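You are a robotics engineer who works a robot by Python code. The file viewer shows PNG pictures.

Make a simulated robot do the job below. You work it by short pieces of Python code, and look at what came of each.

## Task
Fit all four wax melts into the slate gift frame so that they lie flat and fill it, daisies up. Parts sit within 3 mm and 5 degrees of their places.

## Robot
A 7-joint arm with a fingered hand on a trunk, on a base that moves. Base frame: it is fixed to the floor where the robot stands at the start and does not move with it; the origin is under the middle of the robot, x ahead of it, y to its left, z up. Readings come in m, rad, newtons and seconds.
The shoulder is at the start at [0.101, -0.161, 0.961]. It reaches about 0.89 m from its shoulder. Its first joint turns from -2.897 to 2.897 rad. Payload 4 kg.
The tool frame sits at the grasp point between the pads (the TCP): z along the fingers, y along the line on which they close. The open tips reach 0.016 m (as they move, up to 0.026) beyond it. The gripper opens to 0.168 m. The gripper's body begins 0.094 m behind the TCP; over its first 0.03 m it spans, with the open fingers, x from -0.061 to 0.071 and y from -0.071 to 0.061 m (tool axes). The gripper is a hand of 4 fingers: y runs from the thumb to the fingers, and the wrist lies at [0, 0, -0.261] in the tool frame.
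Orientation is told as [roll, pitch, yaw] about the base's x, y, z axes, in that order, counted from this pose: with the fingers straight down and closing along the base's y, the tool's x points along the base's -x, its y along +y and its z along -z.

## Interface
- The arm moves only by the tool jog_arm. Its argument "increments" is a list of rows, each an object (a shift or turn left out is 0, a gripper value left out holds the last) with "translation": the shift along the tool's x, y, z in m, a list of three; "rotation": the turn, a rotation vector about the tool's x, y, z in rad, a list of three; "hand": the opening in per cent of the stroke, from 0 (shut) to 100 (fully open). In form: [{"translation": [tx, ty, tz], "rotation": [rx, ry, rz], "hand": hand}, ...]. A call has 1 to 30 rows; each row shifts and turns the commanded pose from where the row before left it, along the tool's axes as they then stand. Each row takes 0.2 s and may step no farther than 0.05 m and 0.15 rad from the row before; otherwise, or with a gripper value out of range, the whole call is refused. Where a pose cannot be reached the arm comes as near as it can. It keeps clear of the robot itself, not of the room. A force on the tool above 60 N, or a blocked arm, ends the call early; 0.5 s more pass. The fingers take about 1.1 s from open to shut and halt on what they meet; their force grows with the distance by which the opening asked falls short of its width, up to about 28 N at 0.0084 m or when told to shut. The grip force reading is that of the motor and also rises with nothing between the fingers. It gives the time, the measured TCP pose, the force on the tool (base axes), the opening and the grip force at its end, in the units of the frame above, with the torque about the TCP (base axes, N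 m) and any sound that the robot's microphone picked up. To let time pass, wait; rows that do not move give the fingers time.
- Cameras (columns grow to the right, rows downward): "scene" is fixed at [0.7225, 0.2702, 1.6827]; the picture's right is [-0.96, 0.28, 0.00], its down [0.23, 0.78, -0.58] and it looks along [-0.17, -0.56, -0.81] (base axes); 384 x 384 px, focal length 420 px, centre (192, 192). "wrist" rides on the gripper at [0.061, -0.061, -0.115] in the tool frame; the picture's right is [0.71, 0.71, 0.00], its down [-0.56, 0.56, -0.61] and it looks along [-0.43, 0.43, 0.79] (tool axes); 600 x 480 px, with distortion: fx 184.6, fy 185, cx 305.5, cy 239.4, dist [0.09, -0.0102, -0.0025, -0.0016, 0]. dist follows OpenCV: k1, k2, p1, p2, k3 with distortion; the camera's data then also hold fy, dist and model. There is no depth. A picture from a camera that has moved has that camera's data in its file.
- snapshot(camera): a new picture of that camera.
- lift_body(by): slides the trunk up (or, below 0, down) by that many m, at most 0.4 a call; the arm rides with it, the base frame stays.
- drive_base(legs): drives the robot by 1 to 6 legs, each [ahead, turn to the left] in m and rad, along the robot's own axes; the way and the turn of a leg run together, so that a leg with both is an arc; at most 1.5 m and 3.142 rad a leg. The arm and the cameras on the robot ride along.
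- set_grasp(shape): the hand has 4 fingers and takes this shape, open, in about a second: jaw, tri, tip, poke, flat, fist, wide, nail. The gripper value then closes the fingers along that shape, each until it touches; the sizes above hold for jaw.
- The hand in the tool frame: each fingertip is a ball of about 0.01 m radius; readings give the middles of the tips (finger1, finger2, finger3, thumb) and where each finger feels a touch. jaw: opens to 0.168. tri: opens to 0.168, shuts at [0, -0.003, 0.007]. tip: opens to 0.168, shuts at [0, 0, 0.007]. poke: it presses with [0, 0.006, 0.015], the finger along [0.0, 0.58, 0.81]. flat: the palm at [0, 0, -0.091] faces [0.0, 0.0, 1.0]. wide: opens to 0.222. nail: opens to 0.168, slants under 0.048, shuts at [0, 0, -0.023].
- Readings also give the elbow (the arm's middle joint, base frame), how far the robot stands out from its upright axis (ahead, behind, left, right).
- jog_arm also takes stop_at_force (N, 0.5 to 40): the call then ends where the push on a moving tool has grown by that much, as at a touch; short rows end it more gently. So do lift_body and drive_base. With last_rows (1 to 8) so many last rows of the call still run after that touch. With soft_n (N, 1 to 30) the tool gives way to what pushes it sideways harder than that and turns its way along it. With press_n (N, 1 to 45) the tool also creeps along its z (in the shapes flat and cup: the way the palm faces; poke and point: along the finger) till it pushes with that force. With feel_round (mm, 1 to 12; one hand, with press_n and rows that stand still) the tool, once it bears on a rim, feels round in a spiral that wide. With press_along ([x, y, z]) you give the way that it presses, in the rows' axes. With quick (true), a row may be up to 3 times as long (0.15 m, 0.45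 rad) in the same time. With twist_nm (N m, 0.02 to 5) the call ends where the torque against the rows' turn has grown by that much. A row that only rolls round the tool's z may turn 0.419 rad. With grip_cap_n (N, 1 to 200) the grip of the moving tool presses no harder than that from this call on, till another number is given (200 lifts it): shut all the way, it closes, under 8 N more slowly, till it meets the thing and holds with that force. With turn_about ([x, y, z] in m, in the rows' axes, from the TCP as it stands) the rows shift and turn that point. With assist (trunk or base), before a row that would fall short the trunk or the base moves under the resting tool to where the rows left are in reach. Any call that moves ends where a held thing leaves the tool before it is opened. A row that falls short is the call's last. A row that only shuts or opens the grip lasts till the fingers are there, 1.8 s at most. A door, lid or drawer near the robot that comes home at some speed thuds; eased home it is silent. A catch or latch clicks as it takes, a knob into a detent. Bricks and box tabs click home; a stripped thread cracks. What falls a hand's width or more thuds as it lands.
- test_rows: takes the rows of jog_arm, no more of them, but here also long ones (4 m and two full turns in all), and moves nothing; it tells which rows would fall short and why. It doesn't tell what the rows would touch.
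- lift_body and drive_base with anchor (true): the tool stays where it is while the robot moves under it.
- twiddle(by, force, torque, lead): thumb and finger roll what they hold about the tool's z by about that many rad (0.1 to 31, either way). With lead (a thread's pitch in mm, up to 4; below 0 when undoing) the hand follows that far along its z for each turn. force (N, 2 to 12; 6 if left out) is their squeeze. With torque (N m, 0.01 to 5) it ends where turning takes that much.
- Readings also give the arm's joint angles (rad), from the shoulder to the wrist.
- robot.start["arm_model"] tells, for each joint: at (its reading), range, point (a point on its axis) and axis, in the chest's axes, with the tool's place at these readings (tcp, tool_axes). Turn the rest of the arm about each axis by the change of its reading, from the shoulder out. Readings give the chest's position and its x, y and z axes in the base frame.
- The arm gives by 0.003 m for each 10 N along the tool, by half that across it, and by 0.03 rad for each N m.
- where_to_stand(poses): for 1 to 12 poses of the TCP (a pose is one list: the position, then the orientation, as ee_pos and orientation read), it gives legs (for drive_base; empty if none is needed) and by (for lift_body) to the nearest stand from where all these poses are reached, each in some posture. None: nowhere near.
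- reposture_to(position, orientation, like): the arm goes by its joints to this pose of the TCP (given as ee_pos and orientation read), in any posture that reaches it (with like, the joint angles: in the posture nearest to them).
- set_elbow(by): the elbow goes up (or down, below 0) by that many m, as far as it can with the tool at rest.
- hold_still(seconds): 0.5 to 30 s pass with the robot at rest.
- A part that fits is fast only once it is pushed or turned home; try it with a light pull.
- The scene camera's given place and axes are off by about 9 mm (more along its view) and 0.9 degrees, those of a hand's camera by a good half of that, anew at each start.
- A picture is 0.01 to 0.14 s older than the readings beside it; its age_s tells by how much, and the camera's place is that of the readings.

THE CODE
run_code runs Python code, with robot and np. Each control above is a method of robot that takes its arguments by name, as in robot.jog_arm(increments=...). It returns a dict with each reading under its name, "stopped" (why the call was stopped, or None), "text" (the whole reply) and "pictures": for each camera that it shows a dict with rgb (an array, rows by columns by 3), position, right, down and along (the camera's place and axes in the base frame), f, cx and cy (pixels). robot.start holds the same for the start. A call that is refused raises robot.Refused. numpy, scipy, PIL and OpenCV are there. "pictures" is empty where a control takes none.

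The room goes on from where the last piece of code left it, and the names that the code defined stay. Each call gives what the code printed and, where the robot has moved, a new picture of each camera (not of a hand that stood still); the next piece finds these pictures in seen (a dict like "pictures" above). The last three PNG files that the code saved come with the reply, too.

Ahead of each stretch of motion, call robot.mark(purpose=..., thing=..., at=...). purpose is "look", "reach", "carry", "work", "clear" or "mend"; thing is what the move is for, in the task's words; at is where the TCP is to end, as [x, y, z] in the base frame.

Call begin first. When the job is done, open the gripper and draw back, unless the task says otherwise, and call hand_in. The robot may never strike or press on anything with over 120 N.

Request:
begin()

```text
The code runs in /workdir/runs/start0.
time: 0.0
ee_pos: [0.3256, -0.2092, 1.1107]
orientation: [-0.001, -0.002, 0.0]
wrist_force: [0.3, 0.8, 0.0]
wrist_torque: [-0.03, 0.01, -0.03]
finger_gap: 0.1677
finger_force: 0.0
shape: jaw
fingertips: [[0.0928, 0.0007, 0.0066], [-0.0009, 0.093, 0.0061], [-0.0929, 0.0003, 0.007], [0.0002, -0.0931, 0.0072]]
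joint angles: [1.321, -1.11, -0.326, 1.768, 0.0, 1.7, -1.782]
elbow: [0.0516, -0.1478, 1.3003]
trunk travel left (down, up): [-0.525, 0.065]
robot x, y, heading: [-0.0007, 0.0003, 0.001]
stands out: [0.43, 0.255, 0.267, 0.314]
chest position: [0.0003, -0.0006, 1.0416]
chest axes: [[1.0, 0.0, 0.0], [0.0, 1.0, 0.0], [0.0, 0.0, 1.0]]
at 0 s; pictures: scene, wrist
```

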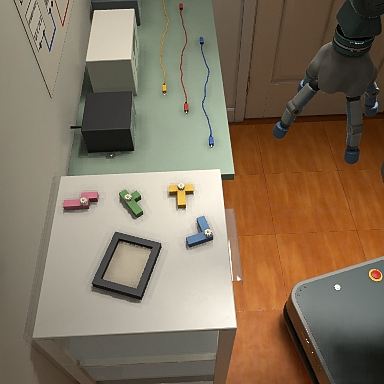

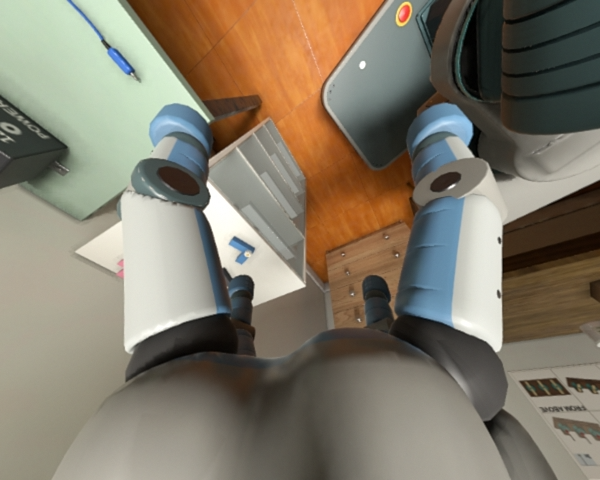

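```python
import numpy as np, cv2
from PIL import Image
print(robot.start.keys())
for k,v in robot.start.items():
    if k!='pictures': print(k, v)
P=robot.start['pictures']
for c in P:
    print(c,{k:v for k,v in P[c].items() if k!='rgb'})
im=P['scene']['rgb']
crop=im[160:345,25:245]
Image.fromarray(cv2.resize(crop,None,fx=5,fy=5,interpolation=cv2.INTER_CUBIC)).save('crop.png')
```

```text
dict_keys(['stopped', 'text', 'time', 'ee_pos', 'orientation', 'wrist_force', 'wrist_torque', 'finger_gap', 'finger_force', 'shape', 'fingertips', 'joint angles', 'elbow', 'trunk travel left (down, up)', 'robot x, y, heading', 'stands out', 'chest position', 'chest axes', 'pictures', 'arm_model'])
stopped None
text time: 0.0
ee_pos: [0.3256, -0.2092, 1.1107]
orientation: [-0.001, -0.002, 0.0]
wrist_force: [0.3, 0.8, 0.0]
wrist_torque: [-0.03, 0.01, -0.03]
finger_gap: 0.1677
finger_force: 0.0
shape: jaw
fingertips: [[0.0928, 0.0007, 0.0066], [-0.0009, 0.093, 0.0061], [-0.0929, 0.0003, 0.007], [0.0002, -0.0931, 0.0072]]
joint angles: [1.321, -1.11, -0.326, 1.768, 0.0, 1.7, -1.782]
elbow: [0.0516, -0.1478, 1.3003]
trunk travel left (down, up): [-0.525, 0.065]
robot x, y, heading: [-0.0007, 0.0003, 0.001]
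stands out: [0.43, 0.255, 0.267, 0.314]
chest position: [0.0003, -0.0006, 1.0416]
chest axes: [[1.0, 0.0, 0.0], [0.0, 1.0, 0.0], [0.0, 0.0, 1.0]]
time 0.0
ee_pos [0.3256, -0.2092, 1.1107]
orientation [-0.001, -0.002, 0.0]
wrist_force [0.3, 0.8, 0.0]
wrist_torque [-0.03, 0.01, -0.03]
finger_gap 0.1677
finger_force 0.0
shape jaw
fingertips [[0.0928, 0.0007, 0.0066], [-0.0009, 0.093, 0.0061], [-0.0929, 0.0003, 0.007], [0.0002, -0.0931, 0.0072]]
joint angles [1.321, -1.11, -0.326, 1.768, 0.0, 1.7, -1.782]
elbow [0.0516, -0.1478, 1.3003]
trunk travel left (down, up) [-0.525, 0.065]
robot x, y, heading [-0.0007, 0.0003, 0.001]
stands out [0.43, 0.255, 0.267, 0.314]
chest position [0.0003, -0.0006, 1.0416]
chest axes [[1.0, 0.0, 0.0], [0.0, 1.0, 0.0], [0.0, 0.0, 1.0]]
arm_model {'at': [1.32156, -1.11003, -0.32638, 1.76872, -0.00017, 1.69925, -1.78216], 'range': [[-2.86234, 2.86234], [-2.35619, 2.35619], [-1.46608, 2.05949], [0.03491, 2.56563], [-1.46608, 1.46608], [-2.00713, 2.00713], [-3.00197, 3.00197]], 'point': [[0.06, 0.0, -0.1597], [0.101, -0.1608, -0.0797], [0.101, -0.1608, 0.0001], [0.0521, -0.1503, 0.26], [0.2527, -0.1934, 0.3228], [0.3253, -0.2089, 0.3324], [0.3253, -0.2089, 0.2624]], 'axis': [[0.0, 0.0, -1.0], [0.0, 0.0, -1.0], [0.2099, 0.9777, 0.0], [0.2099, 0.9777, 0.0], [0.1252, -0.0269, -0.9918], [0.2097, 0.9778, -0.0001], [0.0, -0.0001, -1.0]], 'slides': [False, False, False, False, False, False, False], 'tcp': [0.3253, -0.209, 0.0716], 'tool_axes': [[-1.0, 0.0, 0.0], [0.0, 1.0, -0.0001], [0.0, -0.0001, -1.0]]}
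scene {'position': array([0.7225, 0.2702, 1.6827]), 'right': array([-0.959 ,  0.2835,  0.    ]), 'down': array([ 0.2303,  0.779 , -0.5832]), 'along': array([-0.1654, -0.5593, -0.8123]), 'f': 420.0, 'cx': 192.0, 'cy': 192.0, 'age_s': 0.085}
wrist {'position': array([ 0.2647, -0.2708,  1.2269]), 'right': array([-7.065e-01,  7.077e-01, -5.000e-04]), 'down': array([0.5579, 0.5574, 0.615 ]), 'along': array([ 0.4355,  0.4342, -0.7886]), 'f': 184.6, 'cx': 305.5, 'cy': 239.4, 'fy': 185.0, 'dist': array([ 0.09  , -0.0102, -0.0025, -0.0016,  0.    ]), 'model': 'radial', 'age_s': 0.036}
at 0 s; pictures: crop.png
```

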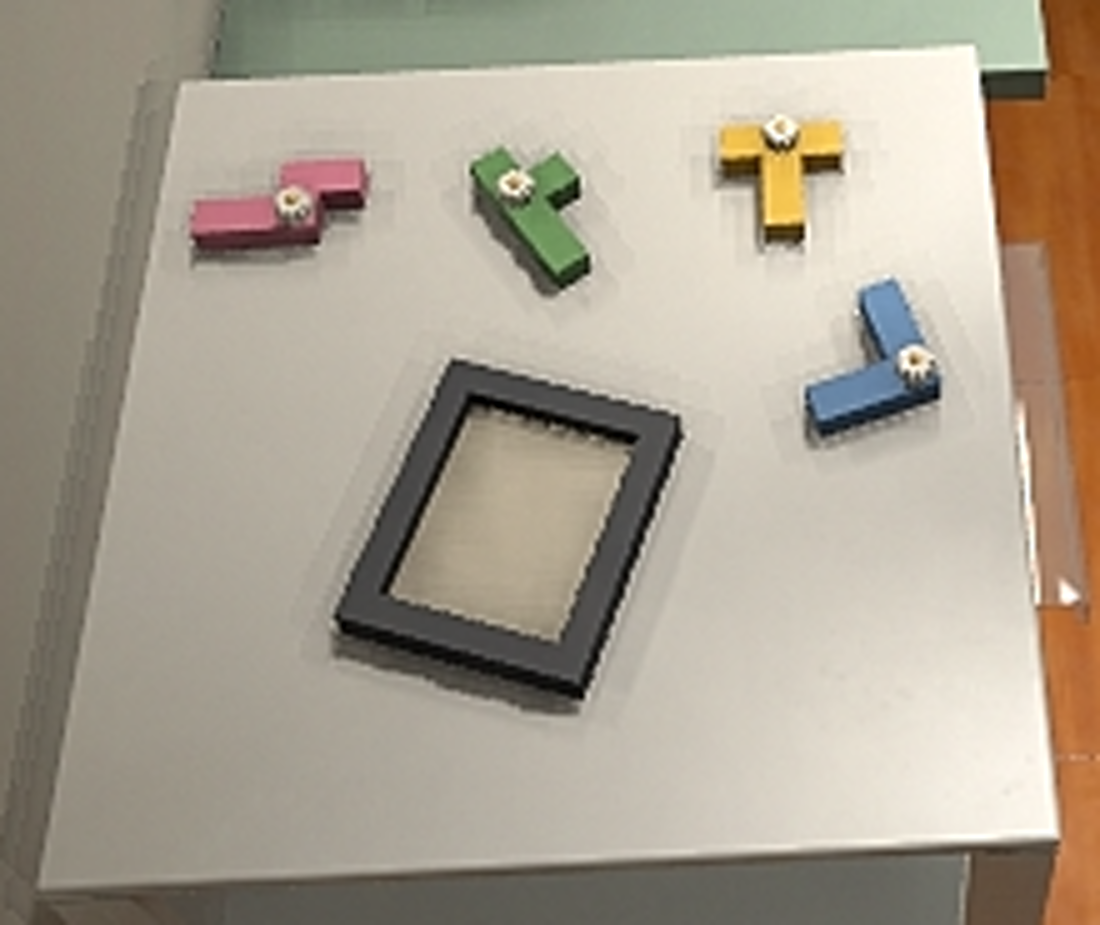

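```python
def avg(cam,n=8):
    L=[robot.snapshot(camera=cam) for i in range(n)]
    p=dict(L[-1]['pictures'][cam])
    A=np.array([l['pictures'][cam]['rgb'].astype(float) for l in L])
    print(cam,'noise',A.std(0).mean())
    p['rgb']=A.mean(0)
    return p
S0=avg('scene'); W0=avg('wrist')
def show(p,box,s,name,grid=0):
    x0,y0,x1,y1=box
    c=np.clip(p['rgb'][y0:y1,x0:x1],0,255).astype(np.uint8)
    c=cv2.resize(c,None,fx=s,fy=s,interpolation=cv2.INTER_CUBIC)
    if grid:
        for x in range((x0//grid+1)*grid,x1,grid):
            X=int((x-x0+.5)*s); cv2.line(c,(X,0),(X,8),(255,0,0),1); cv2.putText(c,str(x),(X-12,20),0,0.4,(255,0,0),1)
        for y in range((y0//grid+1)*grid,y1,grid):
            Y=int((y-y0+.5)*s); cv2.line(c,(0,Y),(8,Y),(255,0,0),1); cv2.putText(c,str(y),(10,Y+4),0,0.4,(255,0,0),1)
    Image.fromarray(c).save(name)
show(S0,(55,172,225,256),8,'a.png',10)
show(S0,(85,222,175,308),10,'b.png',10)
show(W0,(60,100,330,330),4,'c.png',20)
```

```text
scene noise 0.7131767679375898
wrist noise 3.9210710671193962
at 0 s; pictures: a.png, b.png, c.png
```

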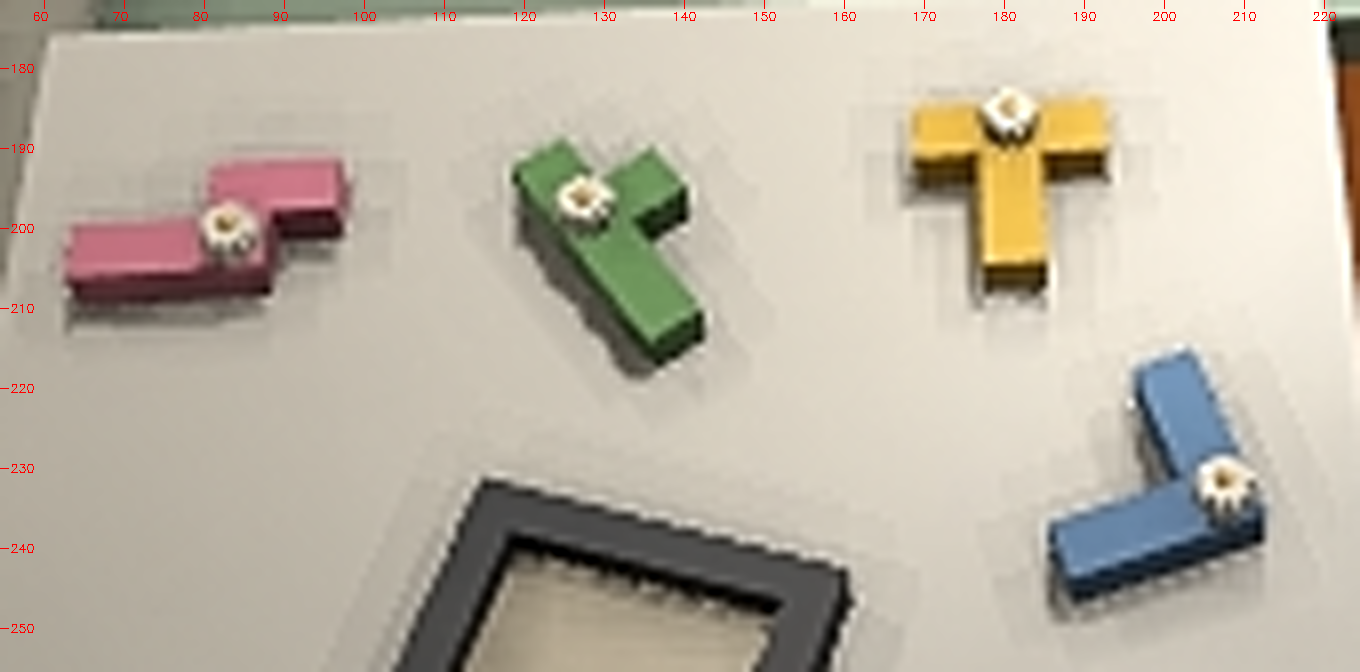

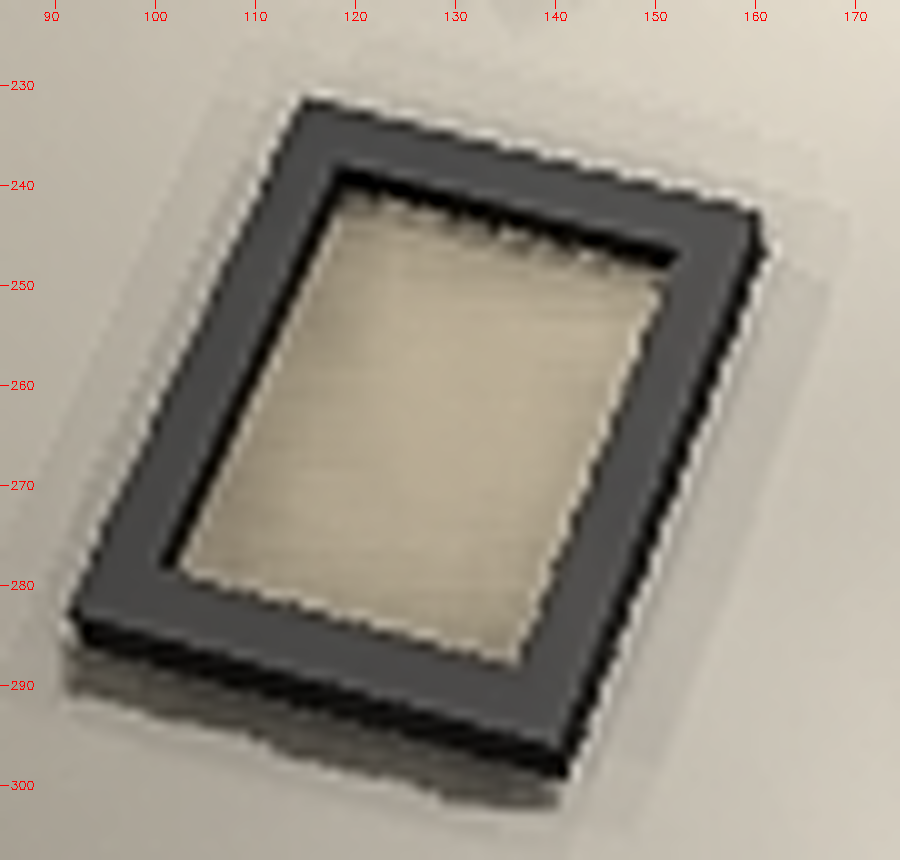

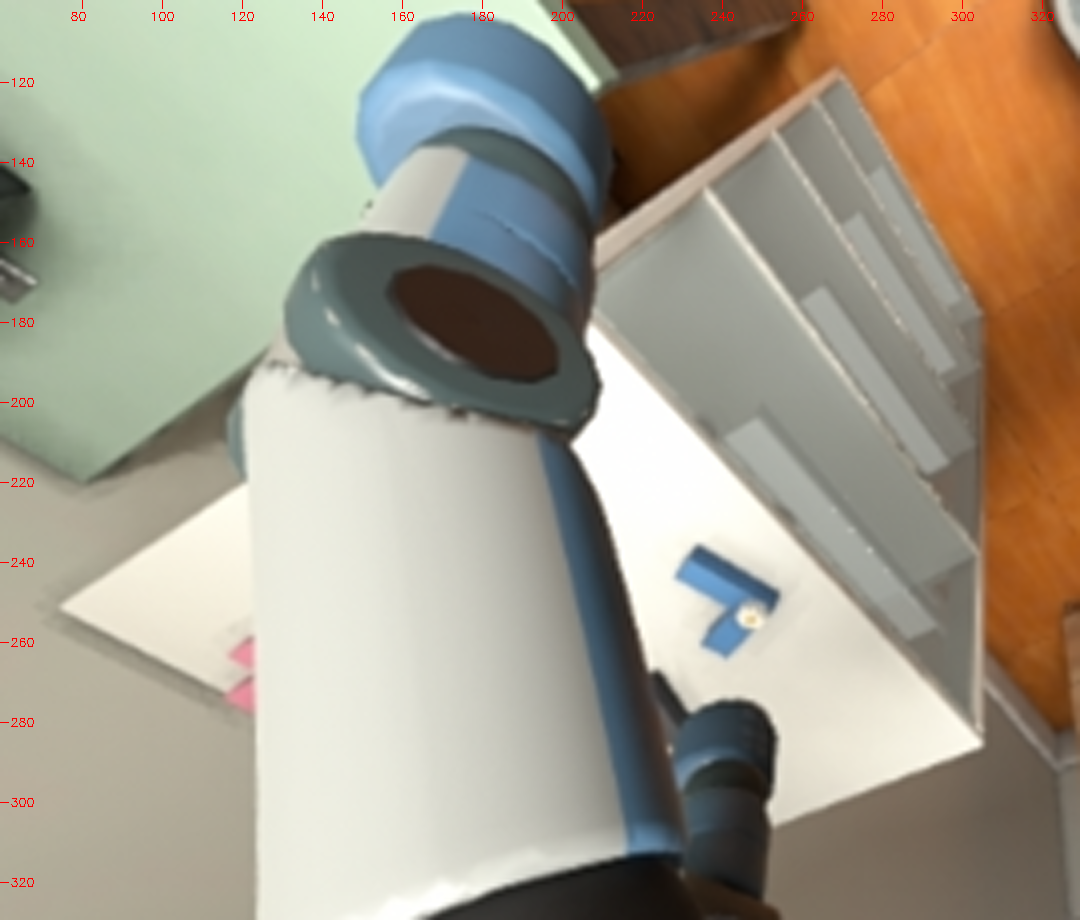

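```python
def ray(p,uv):
    uv=np.array(uv,float)
    if 'dist' in p and p.get('dist') is not None:
        K=np.array([[p['f'],0,p['cx']],[0,p['fy'],p['cy']],[0,0,1]])
        n=cv2.undistortPointsIter(uv.reshape(-1,1,2),K,np.array(p['dist']),None,None,(3,100,1e-10)).reshape(2)
    else: n=(uv-[p['cx'],p['cy']])/p['f']
    d=n[0]*np.array(p['right'])+n[1]*np.array(p['down'])+np.array(p['along'])
    return np.array(p['position']),d/np.linalg.norm(d)
def onz(p,uv,z):
    o,d=ray(p,uv); return o+d*(z-o[2])/d[2]
def tri(rs):
    A=sum(np.eye(3)-np.outer(d,d) for o,d in rs); b=sum((np.eye(3)-np.outer(d,d))@o for o,d in rs)
    x=np.linalg.solve(A,b); return x,[np.linalg.norm(np.cross(x-o,d)) for o,d in rs]
def proj(p,X):
    X=np.atleast_2d(X)-p['position']
    c=np.stack([X@p['right'],X@p['down'],X@p['along']],1)
    x=c[:,0]/c[:,2];y=c[:,1]/c[:,2]
    if p.get('dist') is not None:
        k1,k2,p1,p2,k3=p['dist'];r2=x*x+y*y;g=1+k1*r2+k2*r2**2+k3*r2**3
        x,y=x*g+2*p1*x*y+p2*(r2+2*x*x),y*g+p1*(r2+2*y*y)+2*p2*x*y
    return np.stack([p['f']*x+p['cx'],p.get('fy',p['f'])*y+p['cy']],1)
print(tri([ray(S0,(207.3,231.3)),ray(W0,(247,253.8))]))
print(tri([ray(S0,(236,327)),ray(W0,(305,285.5))]))
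print(tri([ray(S0,(60.5,176)),ray(W0,(74.3,251.3))]))
print(tri([ray(S0,(185.6,236.6)),ray(W0,(237,263))]), tri([ray(S0,(196,217.2)),ray(W0,(228.3,243.5))]))
```

```text
(array([ 0.5641903 , -0.15856847,  0.9071733 ]), [np.float64(0.003114169536404237), np.float64(0.003114169536404186)])
(array([0.57287785, 0.04258627, 0.88174427]), [np.float64(0.005648975053860473), np.float64(0.005648975053860421)])
(array([ 0.85169126, -0.42335709,  0.87826166]), [np.float64(0.0027129793075417862), np.float64(0.002712979307541898)])
(array([ 0.61052319, -0.1587632 ,  0.90449529]), [np.float64(0.0009398385014434276), np.float64(0.0009398385014435833)]) (array([ 0.5749717 , -0.20345212,  0.89929293]), [np.float64(0.002281593953740957), np.float64(0.0022815939537410173)])
at 0 s; pictures: none, as the robot has not moved
```

```python
def ortho(p,z,x0,x1,y0,y1,res=0.0004,name=None,grid=0.02):
    # top view: picture right = +x, up = +y
    xs=np.arange(x0,x1,res); ys=np.arange(y1,y0,-res)
    X,Y=np.meshgrid(xs,ys)
    uv=proj(p,np.stack([X.ravel(),Y.ravel(),np.full(X.size,z)],1)).reshape(*X.shape,2).astype(np.float32)
    o=cv2.remap(np.clip(p['rgb'],0,255).astype(np.uint8),uv[...,0],uv[...,1],cv2.INTER_CUBIC)
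    if name:
        c=o.copy()
        for x in np.arange(np.ceil(x0/grid)*grid,x1,grid):
            u=int(round((x-x0)/res)); cv2.line(c,(u,0),(u,8),(255,0,0),1); cv2.putText(c,'%.2f'%x,(u-14,20),0,0.35,(255,0,0),1)
        for y in np.arange(np.ceil(y0/grid)*grid,y1,grid):
            v=int(round((y1-y)/res)); cv2.line(c,(0,v),(8,v),(255,0,0),1); cv2.putText(c,'%.2f'%y,(10,v+4),0,0.35,(255,0,0),1)
        Image.fromarray(c).save(name)
    return o
ortho(S0,0.895,0.50,0.92,-0.42,0.04,name='a.png');
for uv in [(118,238),(152.6,246.4),(136.3,288),(100.3,278.4),(115,231.3),(160.5,242.6),(141,296.5),(91.3,282.6)]:
    print(onz(S0,uv,0.892).round(4))
```

```text
[ 0.7485 -0.2026  0.892 ]
[ 0.6819 -0.1617  0.892 ]
[ 0.7346 -0.08    0.892 ]
[ 0.8    -0.1207  0.892 ]
[ 0.7517 -0.2209  0.892 ]
[ 0.6636 -0.1659  0.892 ]
[ 0.7294 -0.0601  0.892 ]
[ 0.8188 -0.1169  0.892 ]
at 0 s; pictures: a.png
```

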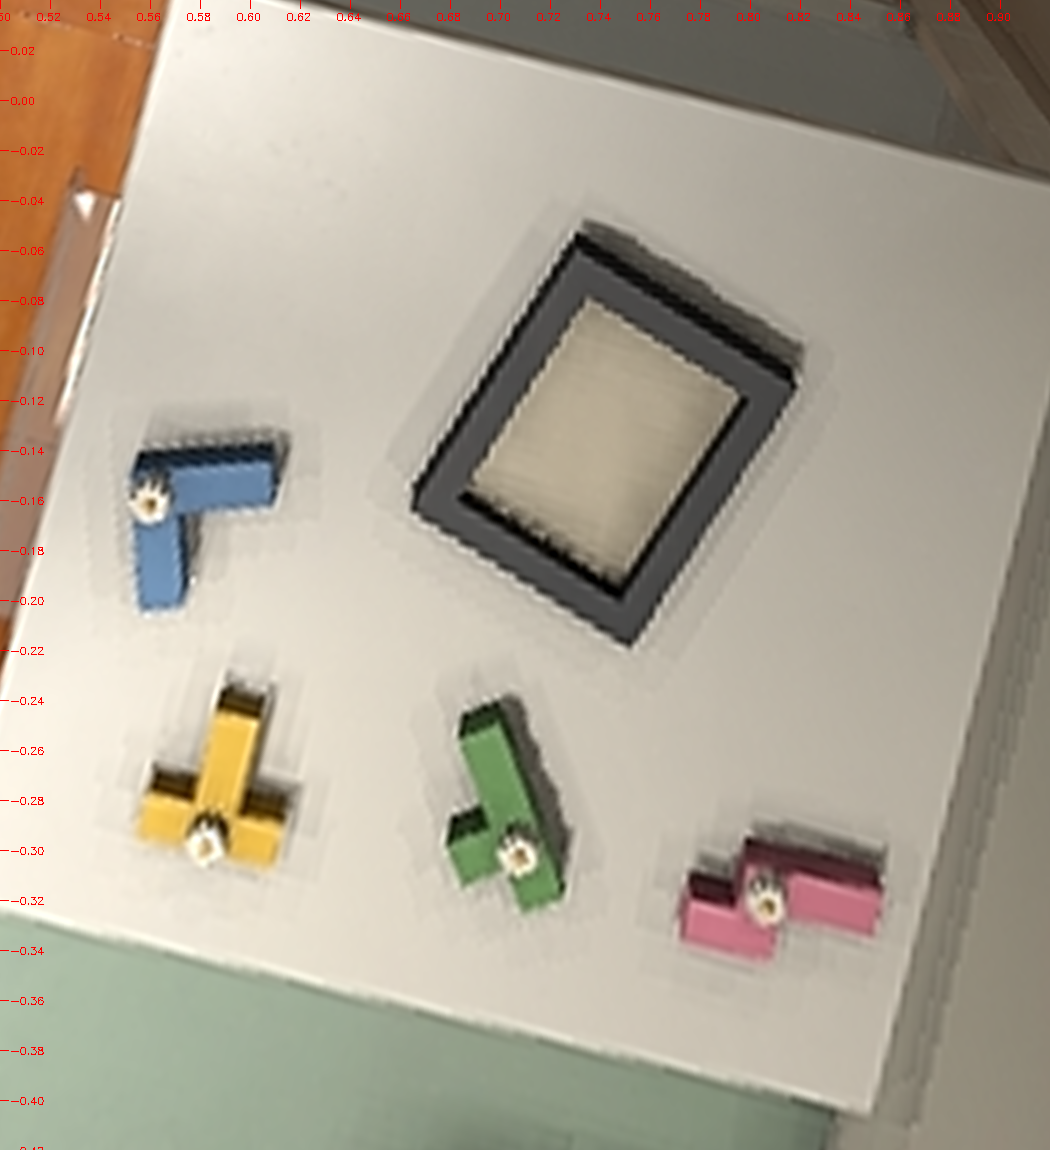

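```python
SH={'blue':[(0,0),(1,0),(2,0),(0,-1),(0,-2)],
'yellow':[(0,0),(-1,0),(1,0),(0,1),(0,2)],
'green':[(0,0),(0,1),(0,2),(0,-1),(-1,0)],
'pink':[(0,0),(1,0),(2,0),(0,-1),(-1,-1)]}
def rot(c,k):
    for i in range(k%4): c=[(-y,x) for x,y in c]
    return c
sols=[]
names=list(SH)
def rec(i,used,pl):
    if i==4: sols.append(dict(pl)); return
    n=names[i]
    for k in range(4):
        for a in range(4):
            for b in range(5):
                cs={(a+x,b+y) for x,y in rot(SH[n],k)}
                if all(0<=x<4 and 0<=y<5 for x,y in cs) and not cs&used:
                    pl[n]=(a,b,k); rec(i+1,used|cs,pl)
rec(0,set(),{})
for s in sols:
    print(s)
    g=[['.']*4 for _ in range(5)]
    for n,(a,b,k) in s.items():
        for j,(x,y) in enumerate(rot(SH[n],k)): g[b+y][a+x]=n[0].upper() if j==0 else n[0]
    print('\n'.join(' '.join(r) for r in g[::-1]))
show(S0,(160,175,222,252),14,'a.png',5)
show(S0,(58,182,148,222),14,'b.png',5)
```

```text
{'blue': (0, 0, 1), 'yellow': (2, 4, 2), 'green': (3, 1, 0), 'pink': (1, 3, 3)}
p y Y y
p P y g
b p y g
b p g G
B b b g
{'blue': (3, 4, 3), 'yellow': (1, 0, 0), 'green': (0, 3, 2), 'pink': (2, 1, 1)}
g b b B
G g p b
g y p b
g y P p
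y Y y p
at 0 s; pictures: a.png, b.png
```

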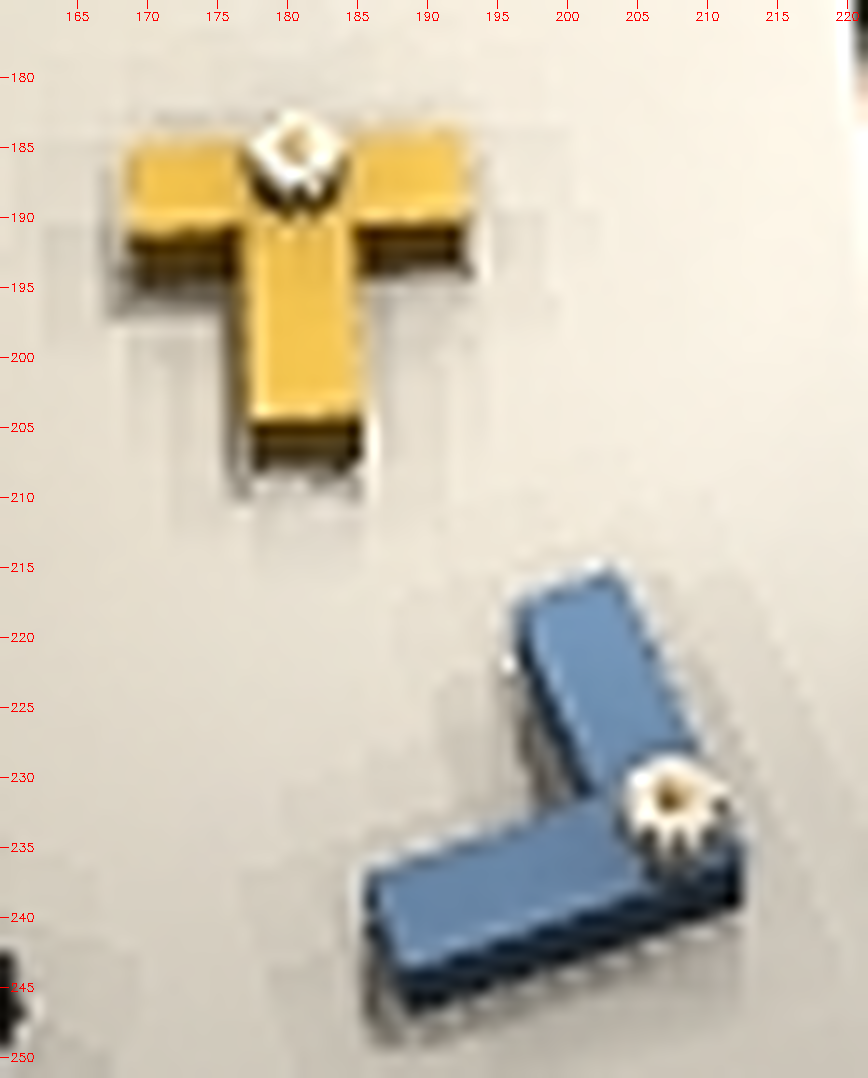

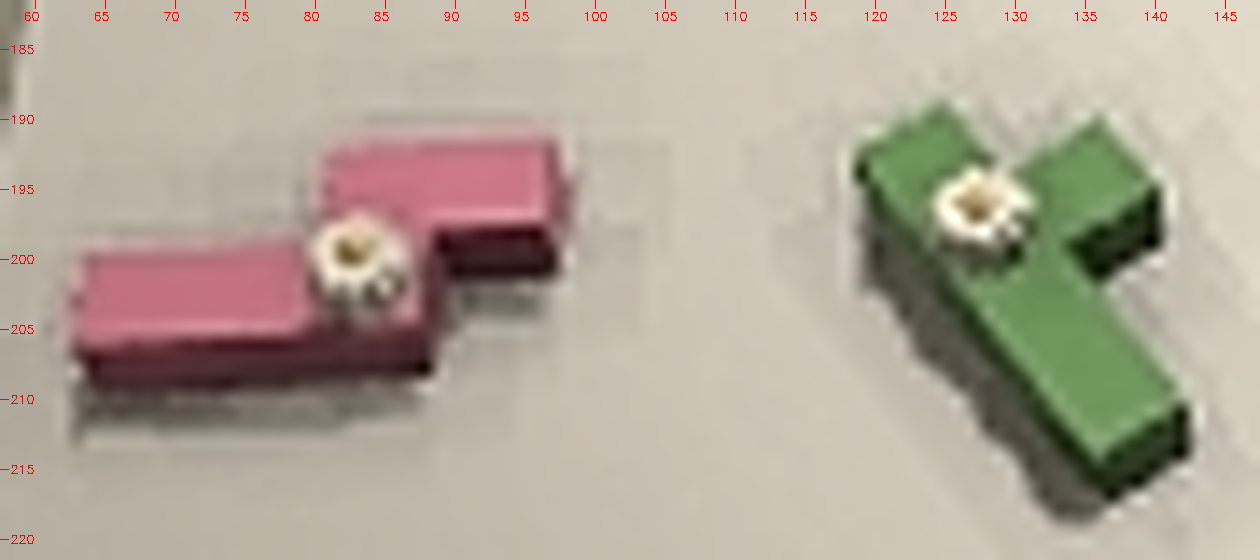

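```python
from scipy.spatial.transform import Rotation as Rot
d2r=np.pi/180
K0={'blue':onz(S0,(207.3,231.3),0.903),'yellow':onz(S0,(180.6,185),0.903),'green':onz(S0,(127.3,196),0.903),'pink':onz(S0,(82.8,199.4),0.903)}
print(K0)
poses=[list(K0[n][:2])+[0.92,0,0,0] for n in K0]+[[0.74,-0.14,0.92,0,0,y] for y in (-1,0,1)]+[[0.78,-0.12,1.0,0,0,0],[0.8,-0.31,1.0,0,0,0]]
r=robot.where_to_stand(poses=poses); print(r['text'])
# base outline
for z in (0.2,0.25,0.3,0.35):
    print(z,onz(S0,(376,274),z).round(3),onz(S0,(337,287),z).round(3),onz(S0,(292,290),z).round(3),onz(S0,(325,380),z).round(3))
print(tri([ray(S0,(376,274.5)),ray(W0,(404,13))]),tri([ray(S0,(337.5,287)),ray(W0,(362,65))]))
print([onz(S0,uv,0.88).round(3) for uv in [(220,169),(236,327),(33,337),(60.5,176)]])
show(S0,(0,0,384,384),3,'a.png',20)
```

```text
{'blue': array([ 0.56169282, -0.15800664,  0.903     ]), 'yellow': array([ 0.58337426, -0.29324428,  0.903     ]), 'green': array([ 0.70774693, -0.29756988,  0.903     ]), 'pink': array([ 0.80591093, -0.31680553,  0.903     ])}
legs: [[0.0, -0.321], [0.2372, 0.0], [0.0, 1.368]]
by: 0.0
0.2 [-0.143 -0.183  0.2  ] [ 0.025 -0.178  0.2  ] [ 0.191 -0.215  0.2  ] [0.217 0.103 0.2  ]
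0.25 [-0.114 -0.168  0.25 ] [ 0.048 -0.163  0.25 ] [ 0.209 -0.198  0.25 ] [0.234 0.109 0.25 ]
0.3 [-0.085 -0.152  0.3  ] [ 0.072 -0.147  0.3  ] [ 0.227 -0.182  0.3  ] [0.251 0.115 0.3  ]
0.35 [-0.055 -0.137  0.35 ] [ 0.095 -0.132  0.35 ] [ 0.245 -0.165  0.35 ] [0.268 0.12  0.35 ]
(array([-0.07959054, -0.15944064,  0.28516443]), [np.float64(0.012309270521238784), np.float64(0.012309270521238952)]) (array([ 0.07209697, -0.1583977 ,  0.28121094]), [np.float64(0.0119554296129781), np.float64(0.011955429612978154)])
[array([ 0.474, -0.33 ,  0.88 ]), array([0.568, 0.046, 0.88 ]), array([ 0.942, -0.045,  0.88 ]), array([ 0.851, -0.418,  0.88 ])]
at 0 s; pictures: scene, wrist, a.png
```

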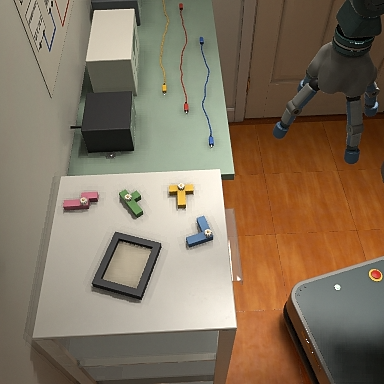

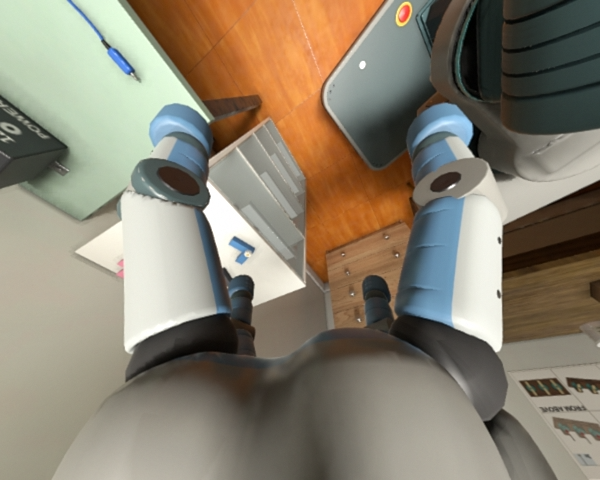

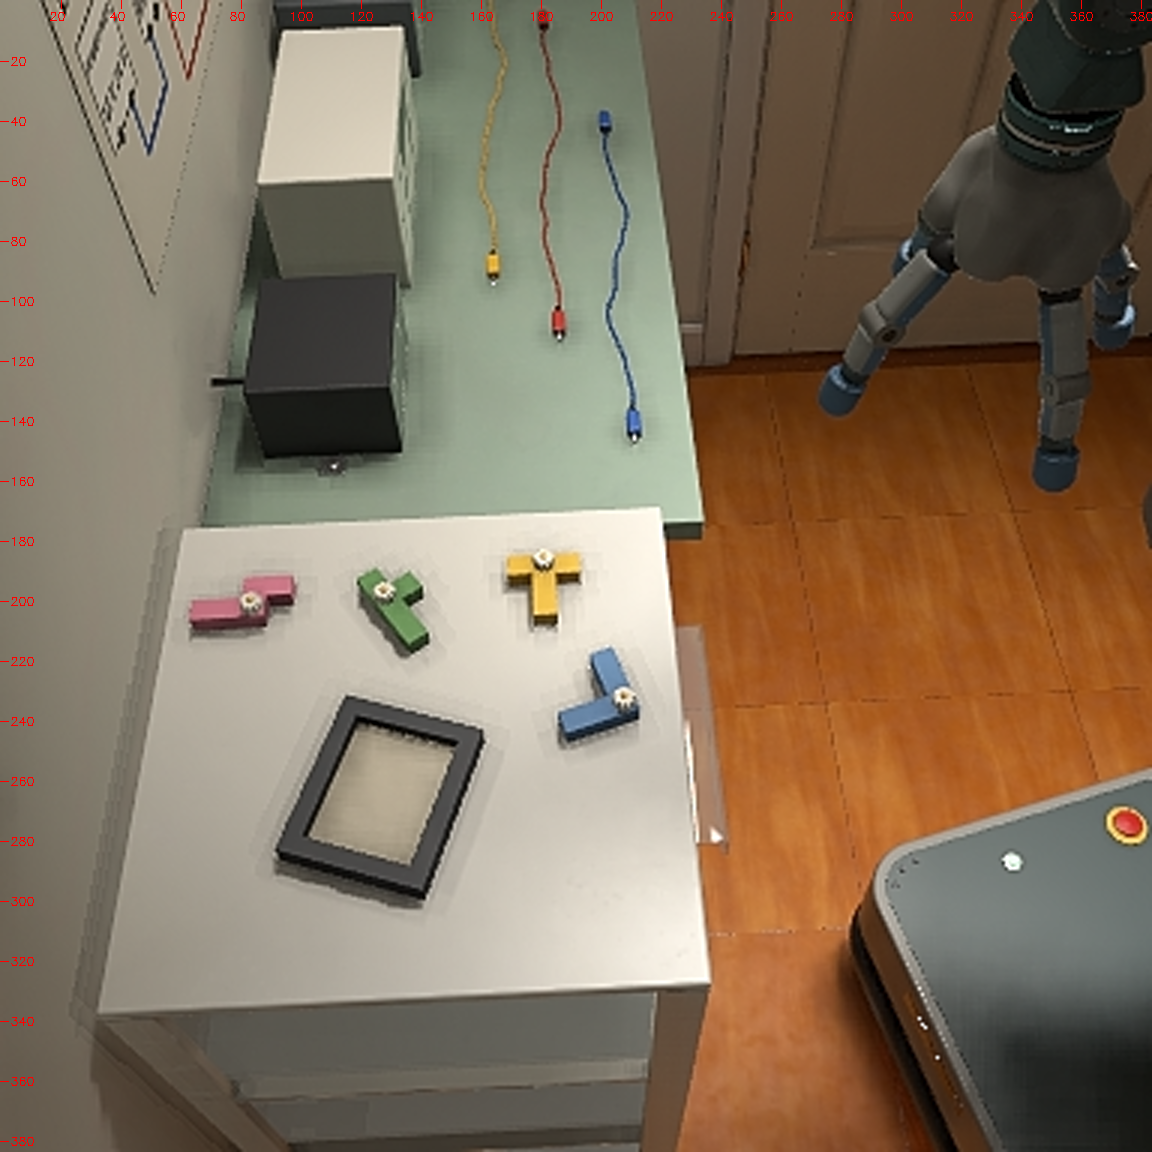

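```python
R0=np.diag([-1.,1,-1])
def Rof(o): return Rot.from_euler('xyz',o).as_matrix()@R0
def Ryaw(y): return Rof([0,0,y])
cur=robot.start
def rows_to(p0,Ra,p1,Rb,n):
    rows=[];rv=Rot.from_matrix(Ra.T@Rb).as_rotvec()/n;R=Ra.copy();dp=(np.array(p1)-p0)/n
    for i in range(n):
        rows.append({'translation':list(R.T@dp),'rotation':list(rv)});R=R@Rot.from_rotvec(rv).as_matrix()
    return rows
p0=np.array(cur['ee_pos']);Ra=Rof(cur['orientation'])
def inbase(P,bx,by,h):
    c,s=np.cos(h),np.sin(h);d=np.array(P[:2])-[bx,by];return np.array([c*d[0]+s*d[1],-s*d[0]+c*d[1]])
for (bx,by,h) in [(0,0,0),(0.14,-0.035,-0.245),(0.184,-0.046,-0.245),(0.15,0,0)]:
    print('---',bx,by,h)
    for nm,Pt in [('pink',K0['pink']),('far',(0.79,-0.12)),('blue',K0['blue'])]:
        q=inbase(Pt,bx,by,h)
        r=robot.test_rows(increments=rows_to(p0,Ra,[q[0],q[1],0.915],Ra,10))
        print(nm,q.round(3),r['text'])
```

```text
--- 0 0 0
pink [ 0.806 -0.317] would fall short: row 8, 9, 10 (row 8: the arm can't take that pose from this posture; short by 0.027 m and 0.0 rad; no clear posture reaches the last pose from here; it does with the base 0.2 m ahead and 0.0 to the left; it does with the tool turned by [0.0, -0.524, 0.0] rad about the base axes; with assist the robot looks for a place from which the rows are in reach)
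fingertips at the last pose, as now bent (base frame): [[0.712, -0.316, 0.909], [0.805, -0.223, 0.909], [0.898, -0.316, 0.909], [0.805, -0.409, 0.909]]
far [ 0.79 -0.12] would fall short: row 10 (row 10: the arm can't take that pose from this posture; short by 0.044 m and 0.0 rad; no clear posture reaches the last pose from here; it does with the base 0.1 m ahead and 0.0 to the left; it does with the tool turned by [0.0, -0.262, 0.0] rad about the base axes; with assist the robot looks for a place from which the rows are in reach)
fingertips at the last pose, as now bent (base frame): [[0.696, -0.12, 0.909], [0.789, -0.027, 0.909], [0.882, -0.12, 0.909], [0.789, -0.213, 0.909]]
blue [ 0.562 -0.158] every row is in reach
fingertips at the last pose, as now bent (base frame): [[0.468, -0.158, 0.91], [0.561, -0.065, 0.91], [0.654, -0.158, 0.91], [0.561, -0.251, 0.91]]
--- 0.14 -0.035 -0.245
pink [ 0.714 -0.112] every row is in reach
fingertips at the last pose, as now bent (base frame): [[0.62, -0.111, 0.91], [0.713, -0.018, 0.91], [0.806, -0.111, 0.91], [0.713, -0.204, 0.91]]
far [0.651 0.075] every row is in reach
fingertips at the last pose, as now bent (base frame): [[0.557, 0.076, 0.91], [0.65, 0.169, 0.91], [0.743, 0.076, 0.91], [0.65, -0.017, 0.91]]
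blue [ 0.439 -0.017] every row is in reach
fingertips at the last pose, as now bent (base frame): [[0.345, -0.017, 0.91], [0.438, 0.076, 0.91], [0.531, -0.017, 0.91], [0.438, -0.11, 0.91]]
--- 0.184 -0.046 -0.245
pink [ 0.669 -0.112] every row is in reach
fingertips at the last pose, as now bent (base frame): [[0.575, -0.111, 0.91], [0.668, -0.018, 0.91], [0.761, -0.111, 0.91], [0.668, -0.204, 0.91]]
far [0.606 0.075] every row is in reach
fingertips at the last pose, as now bent (base frame): [[0.512, 0.076, 0.91], [0.605, 0.169, 0.91], [0.698, 0.076, 0.91], [0.605, -0.017, 0.91]]
blue [ 0.394 -0.017] every row is in reach
fingertips at the last pose, as now bent (base frame): [[0.3, -0.017, 0.91], [0.393, 0.076, 0.91], [0.486, -0.017, 0.91], [0.393, -0.11, 0.91]]
--- 0.15 0 0
pink [ 0.656 -0.317] every row is in reach
fingertips at the last pose, as now bent (base frame): [[0.562, -0.316, 0.91], [0.655, -0.223, 0.91], [0.748, -0.316, 0.91], [0.655, -0.409, 0.91]]
far [ 0.64 -0.12] every row is in reach
fingertips at the last pose, as now bent (base frame): [[0.546, -0.12, 0.91], [0.639, -0.027, 0.91], [0.732, -0.12, 0.91], [0.639, -0.213, 0.91]]
blue [ 0.412 -0.158] every row is in reach
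fingertips at the last pose, as now bent (base frame): [[0.318, -0.158, 0.91], [0.411, -0.065, 0.91], [0.504, -0.158, 0.91], [0.411, -0.251, 0.91]]
at 0 s; pictures: scene, wrist
```

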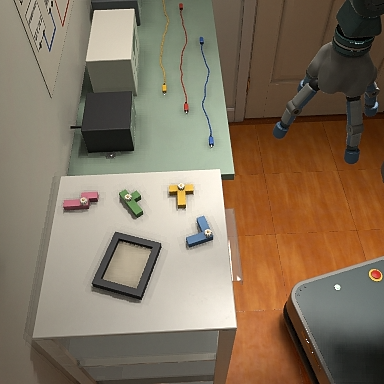

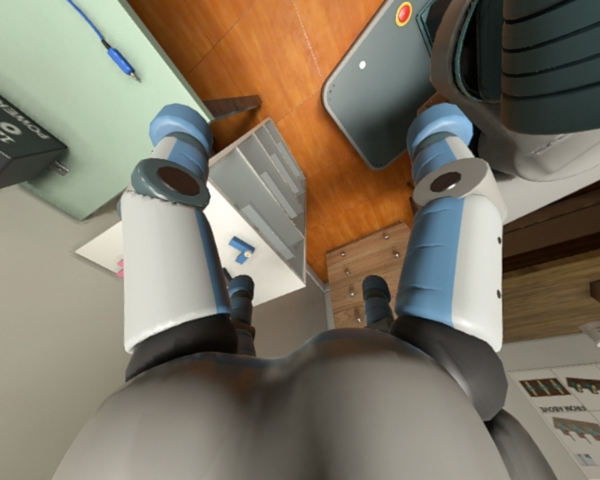

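```python
robot.mark(purpose='reach',thing='blue wax melt',at=[0.443,-0.304,1.11])
cur=robot.drive_base(legs=[[0.18,-0.245]])
print(cur['text'])
```

```text
time: 1.7
ee_pos: [0.4449, -0.3026, 1.1114]
orientation: [0.0, 0.001, -0.241]
wrist_force: [-0.3, 1.0, 0.6]
wrist_torque: [0.01, 0.02, 0.03]
finger_gap: 0.1677
finger_force: 0.1
shape: jaw
fingertips: [[0.0928, 0.0007, 0.0066], [-0.0009, 0.093, 0.0061], [-0.0929, 0.0003, 0.007], [0.0002, -0.0931, 0.0072]]
joint angles: [1.321, -1.11, -0.326, 1.768, 0.0, 1.7, -1.782]
elbow: [0.1941, -0.1795, 1.3005]
trunk travel left (down, up): [-0.525, 0.065]
robot x, y, heading: [0.1763, -0.0203, -0.237]
stands out: [0.431, 0.264, 0.267, 0.314]
chest position: [0.178, -0.02, 1.0404]
chest axes: [[0.9712, -0.2381, -0.0003], [0.2381, 0.9712, 0.0001], [0.0003, -0.0002, 1.0]]
at 2 s; pictures: scene, wrist
```

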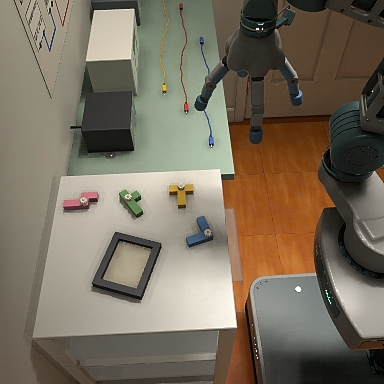

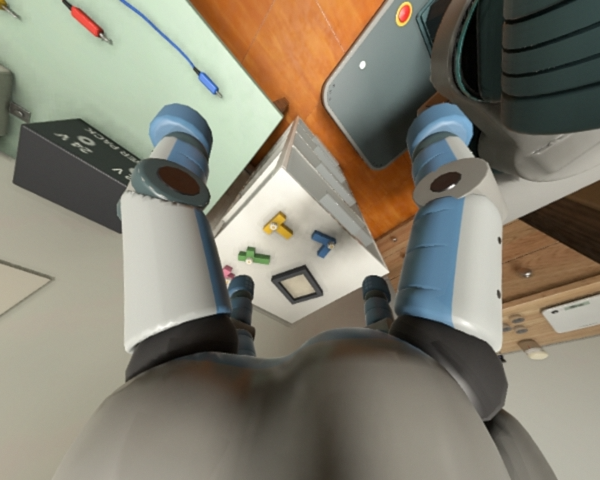

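```python
VIEWS=[]
def grab(tag,n=10,scene=False):
    L=[robot.snapshot(camera='wrist') for i in range(n)]
    p=dict(L[-1]['pictures']['wrist']); p['rgb']=np.mean([l['pictures']['wrist']['rgb'].astype(float) for l in L],0)
    p['tag']=tag; p['tcp']=np.array(cur['ee_pos']); p['ori']=np.array(cur['orientation'])
    p['snap']={k:v for k,v in L[-1].items() if k!='pictures'}
    VIEWS.append(p); return p
W1=grab('after drive'); S1=avg('scene')
print(W1['snap'], W1['position'])
def path_rows(p0,Ra,pts,Rs,hands=None):
    rows=[];p=np.array(p0,float);R=Ra.copy()
    for i,(q,Rq) in enumerate(zip(pts,Rs)):
        row={'translation':[float(v) for v in R.T@(np.array(q)-p)],'rotation':[float(v) for v in Rot.from_matrix(R.T@Rq).as_rotvec()]}
        if hands is not None and hands[i] is not None: row['hand']=float(hands[i])
        rows.append(row);p=np.array(q,float);R=Rq
    return rows
def ease(t): return t*t*(3-2*t)
def state():
    return np.array(cur['ee_pos']),Rof(cur['orientation'])
YAW=[None]
def yaw_now():
    y=cur['orientation'][2]
    if YAW[0] is not None: y+=2*np.pi*np.round((YAW[0]-y)/(2*np.pi))
    return y
def plan(target,yaw,via=(),n=None,hand=None,vmax=0.04,wmax=0.13,rspan=(0,1),tilt=(0,0)):
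    # Bezier path from the present pose through control points, eased, turning on the way
    p0,Ra=state(); y0=yaw_now(); o0=np.array(cur['orientation'][:2])
    C=[p0]+[np.array(v,float) for v in via]+[np.array(target,float)]
    def bez(t):
        Q=list(C)
        while len(Q)>1: Q=[a*(1-t)+b*t for a,b in zip(Q[:-1],Q[1:])]
        return Q[0]
    for N in ([n] if n else range(2,31)):
        ts=[0.5*ease(t)+0.5*t for t in np.arange(1,N+1)/N]
        pts=[bez(t) for t in ts]
        ss=[np.clip((t-rspan[0])/(rspan[1]-rspan[0]),0,1) for t in ts]
        Rs=[Rof([o0[0]*(1-t)+tilt[0]*t,o0[1]*(1-t)+tilt[1]*t,y0+(yaw-y0)*s]) for s,t in zip(ss,ts)]
        rows=path_rows(p0,Ra,pts,Rs,[hand]+[None]*(N-1))
        if max(np.linalg.norm(r['translation']) for r in rows)<=vmax and max(np.linalg.norm(r['rotation']) for r in rows)<=wmax: break
    return rows
def go(target,yaw,jog={},**k):
    global cur
    rows=plan(target,yaw,**k)
    cur=robot.jog_arm(increments=rows,**jog); YAW[0]=yaw
    brief(); return cur
def brief():
    print({k:cur.get(k) for k in ('stopped','time','ee_pos','orientation','wrist_force','wrist_torque','finger_gap','finger_force','fingertips','joint angles')})
    t=[l for l in cur['text'].split('\n') if l.split(':')[0] not in ('time','ee_pos','orientation','wrist_force','wrist_torque','finger_gap','finger_force','shape','fingertips','joint angles','elbow','trunk travel left (down, up)','robot x, y, heading','stands out','chest position','chest axes')]
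    if t: print(t)
show(W1,(200,190,400,330),6,'a.png',10)
tgt=[0.556,-0.165,0.985]
robot.mark(purpose='reach',thing='blue wax melt',at=tgt)
go(tgt,3*d2r,hand=30);
W2=grab('above blue')
show(W2,(100,60,500,400),3,'b.png',20)
```

```text
scene noise 0.7126533024260839
{'stopped': None, 'text': 'taken', 'taken': ''} [ 0.3717 -0.3457  1.2273]
{'stopped': None, 'time': 3.7, 'ee_pos': [0.5564, -0.1639, 0.9873], 'orientation': [0.001, -0.004, 0.054], 'wrist_force': [0.1, 0.3, 1.1], 'wrist_torque': [-0.02, 0.0, -0.02], 'finger_gap': 0.0518, 'finger_force': 0.0, 'fingertips': [[0.0353, 0.0004, 0.0067], [0.0, 0.0351, 0.0064], [-0.0359, 0.0001, 0.0073], [-0.0005, -0.0347, 0.0056]], 'joint angles': [0.974, -1.316, -0.213, 2.11, -0.003, 1.243, -1.52]}
["joints allow a turn about the tool's z of: [4.712, -1.396]"]
at 4 s; pictures: scene, wrist, a.png, b.png
```

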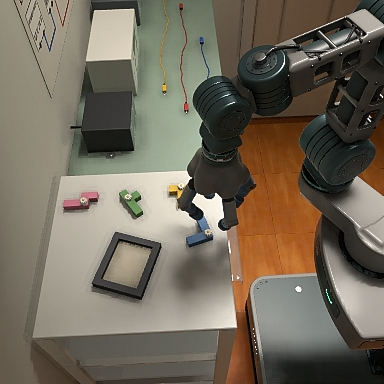

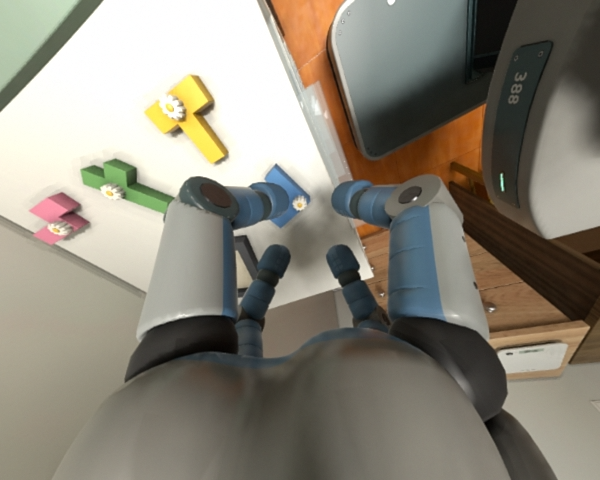

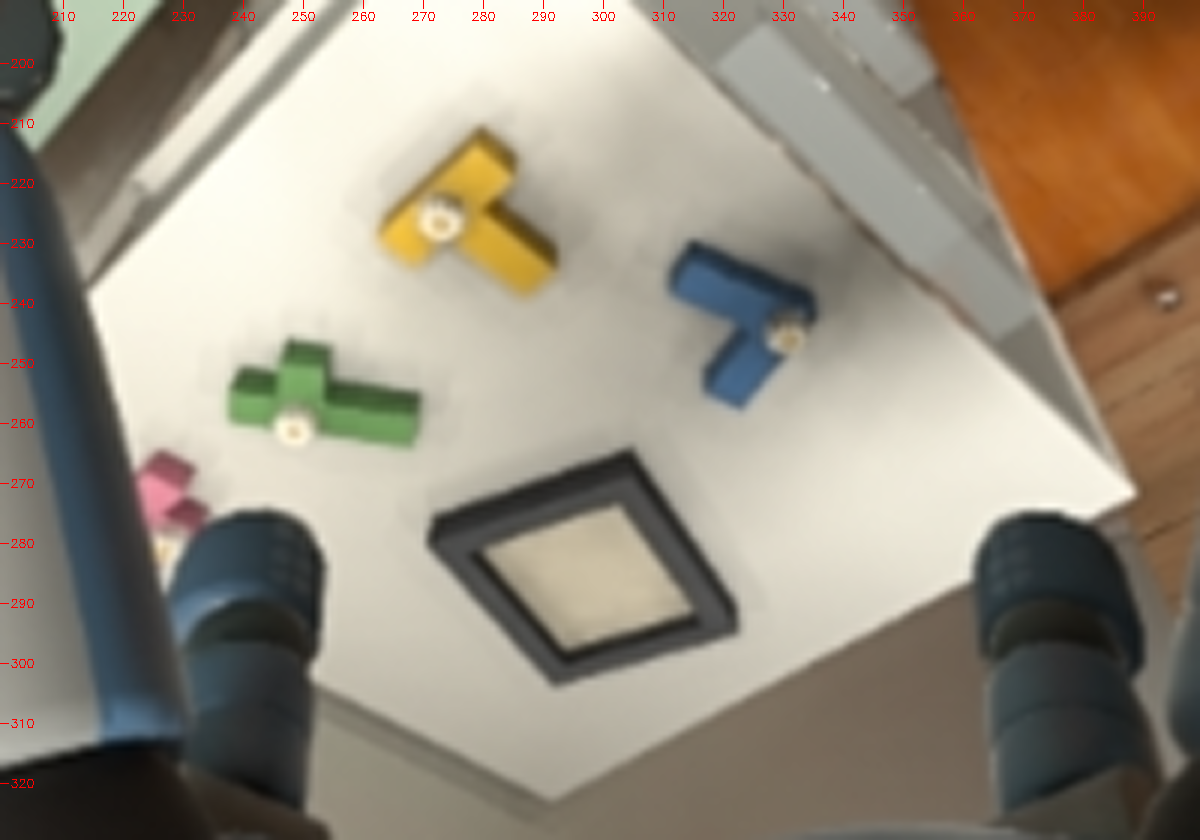

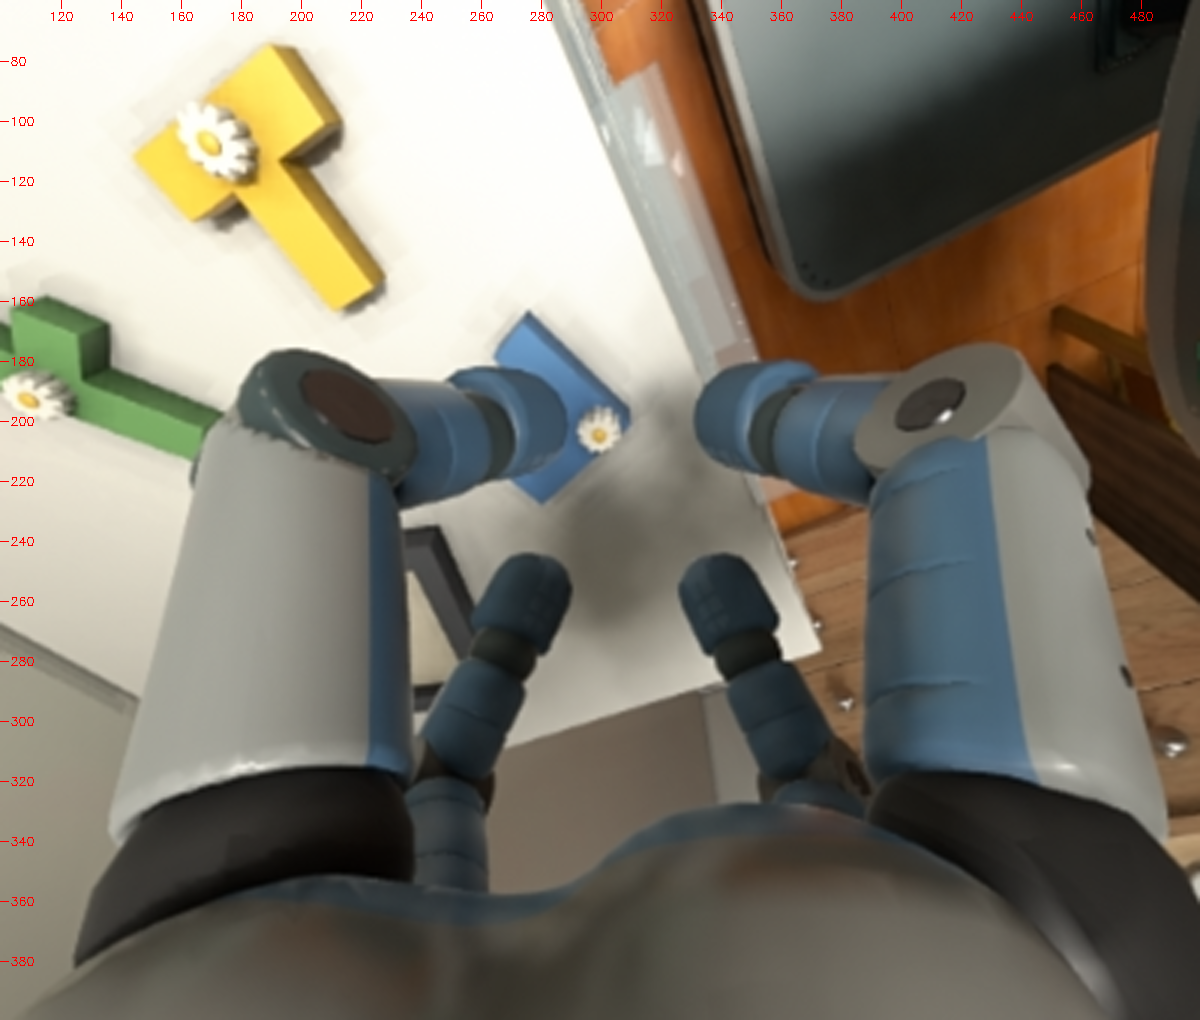

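```python
show(W2,(135,65,240,172),10,'a.png',10)
show(W2,(20,145,180,255),8,'b.png',10)
show(W2,(250,155,325,235),12,'c.png',10)
S2=avg('scene')
```

```text
scene noise 0.7107812229066363
at 4 s; pictures: a.png, b.png, c.png
```

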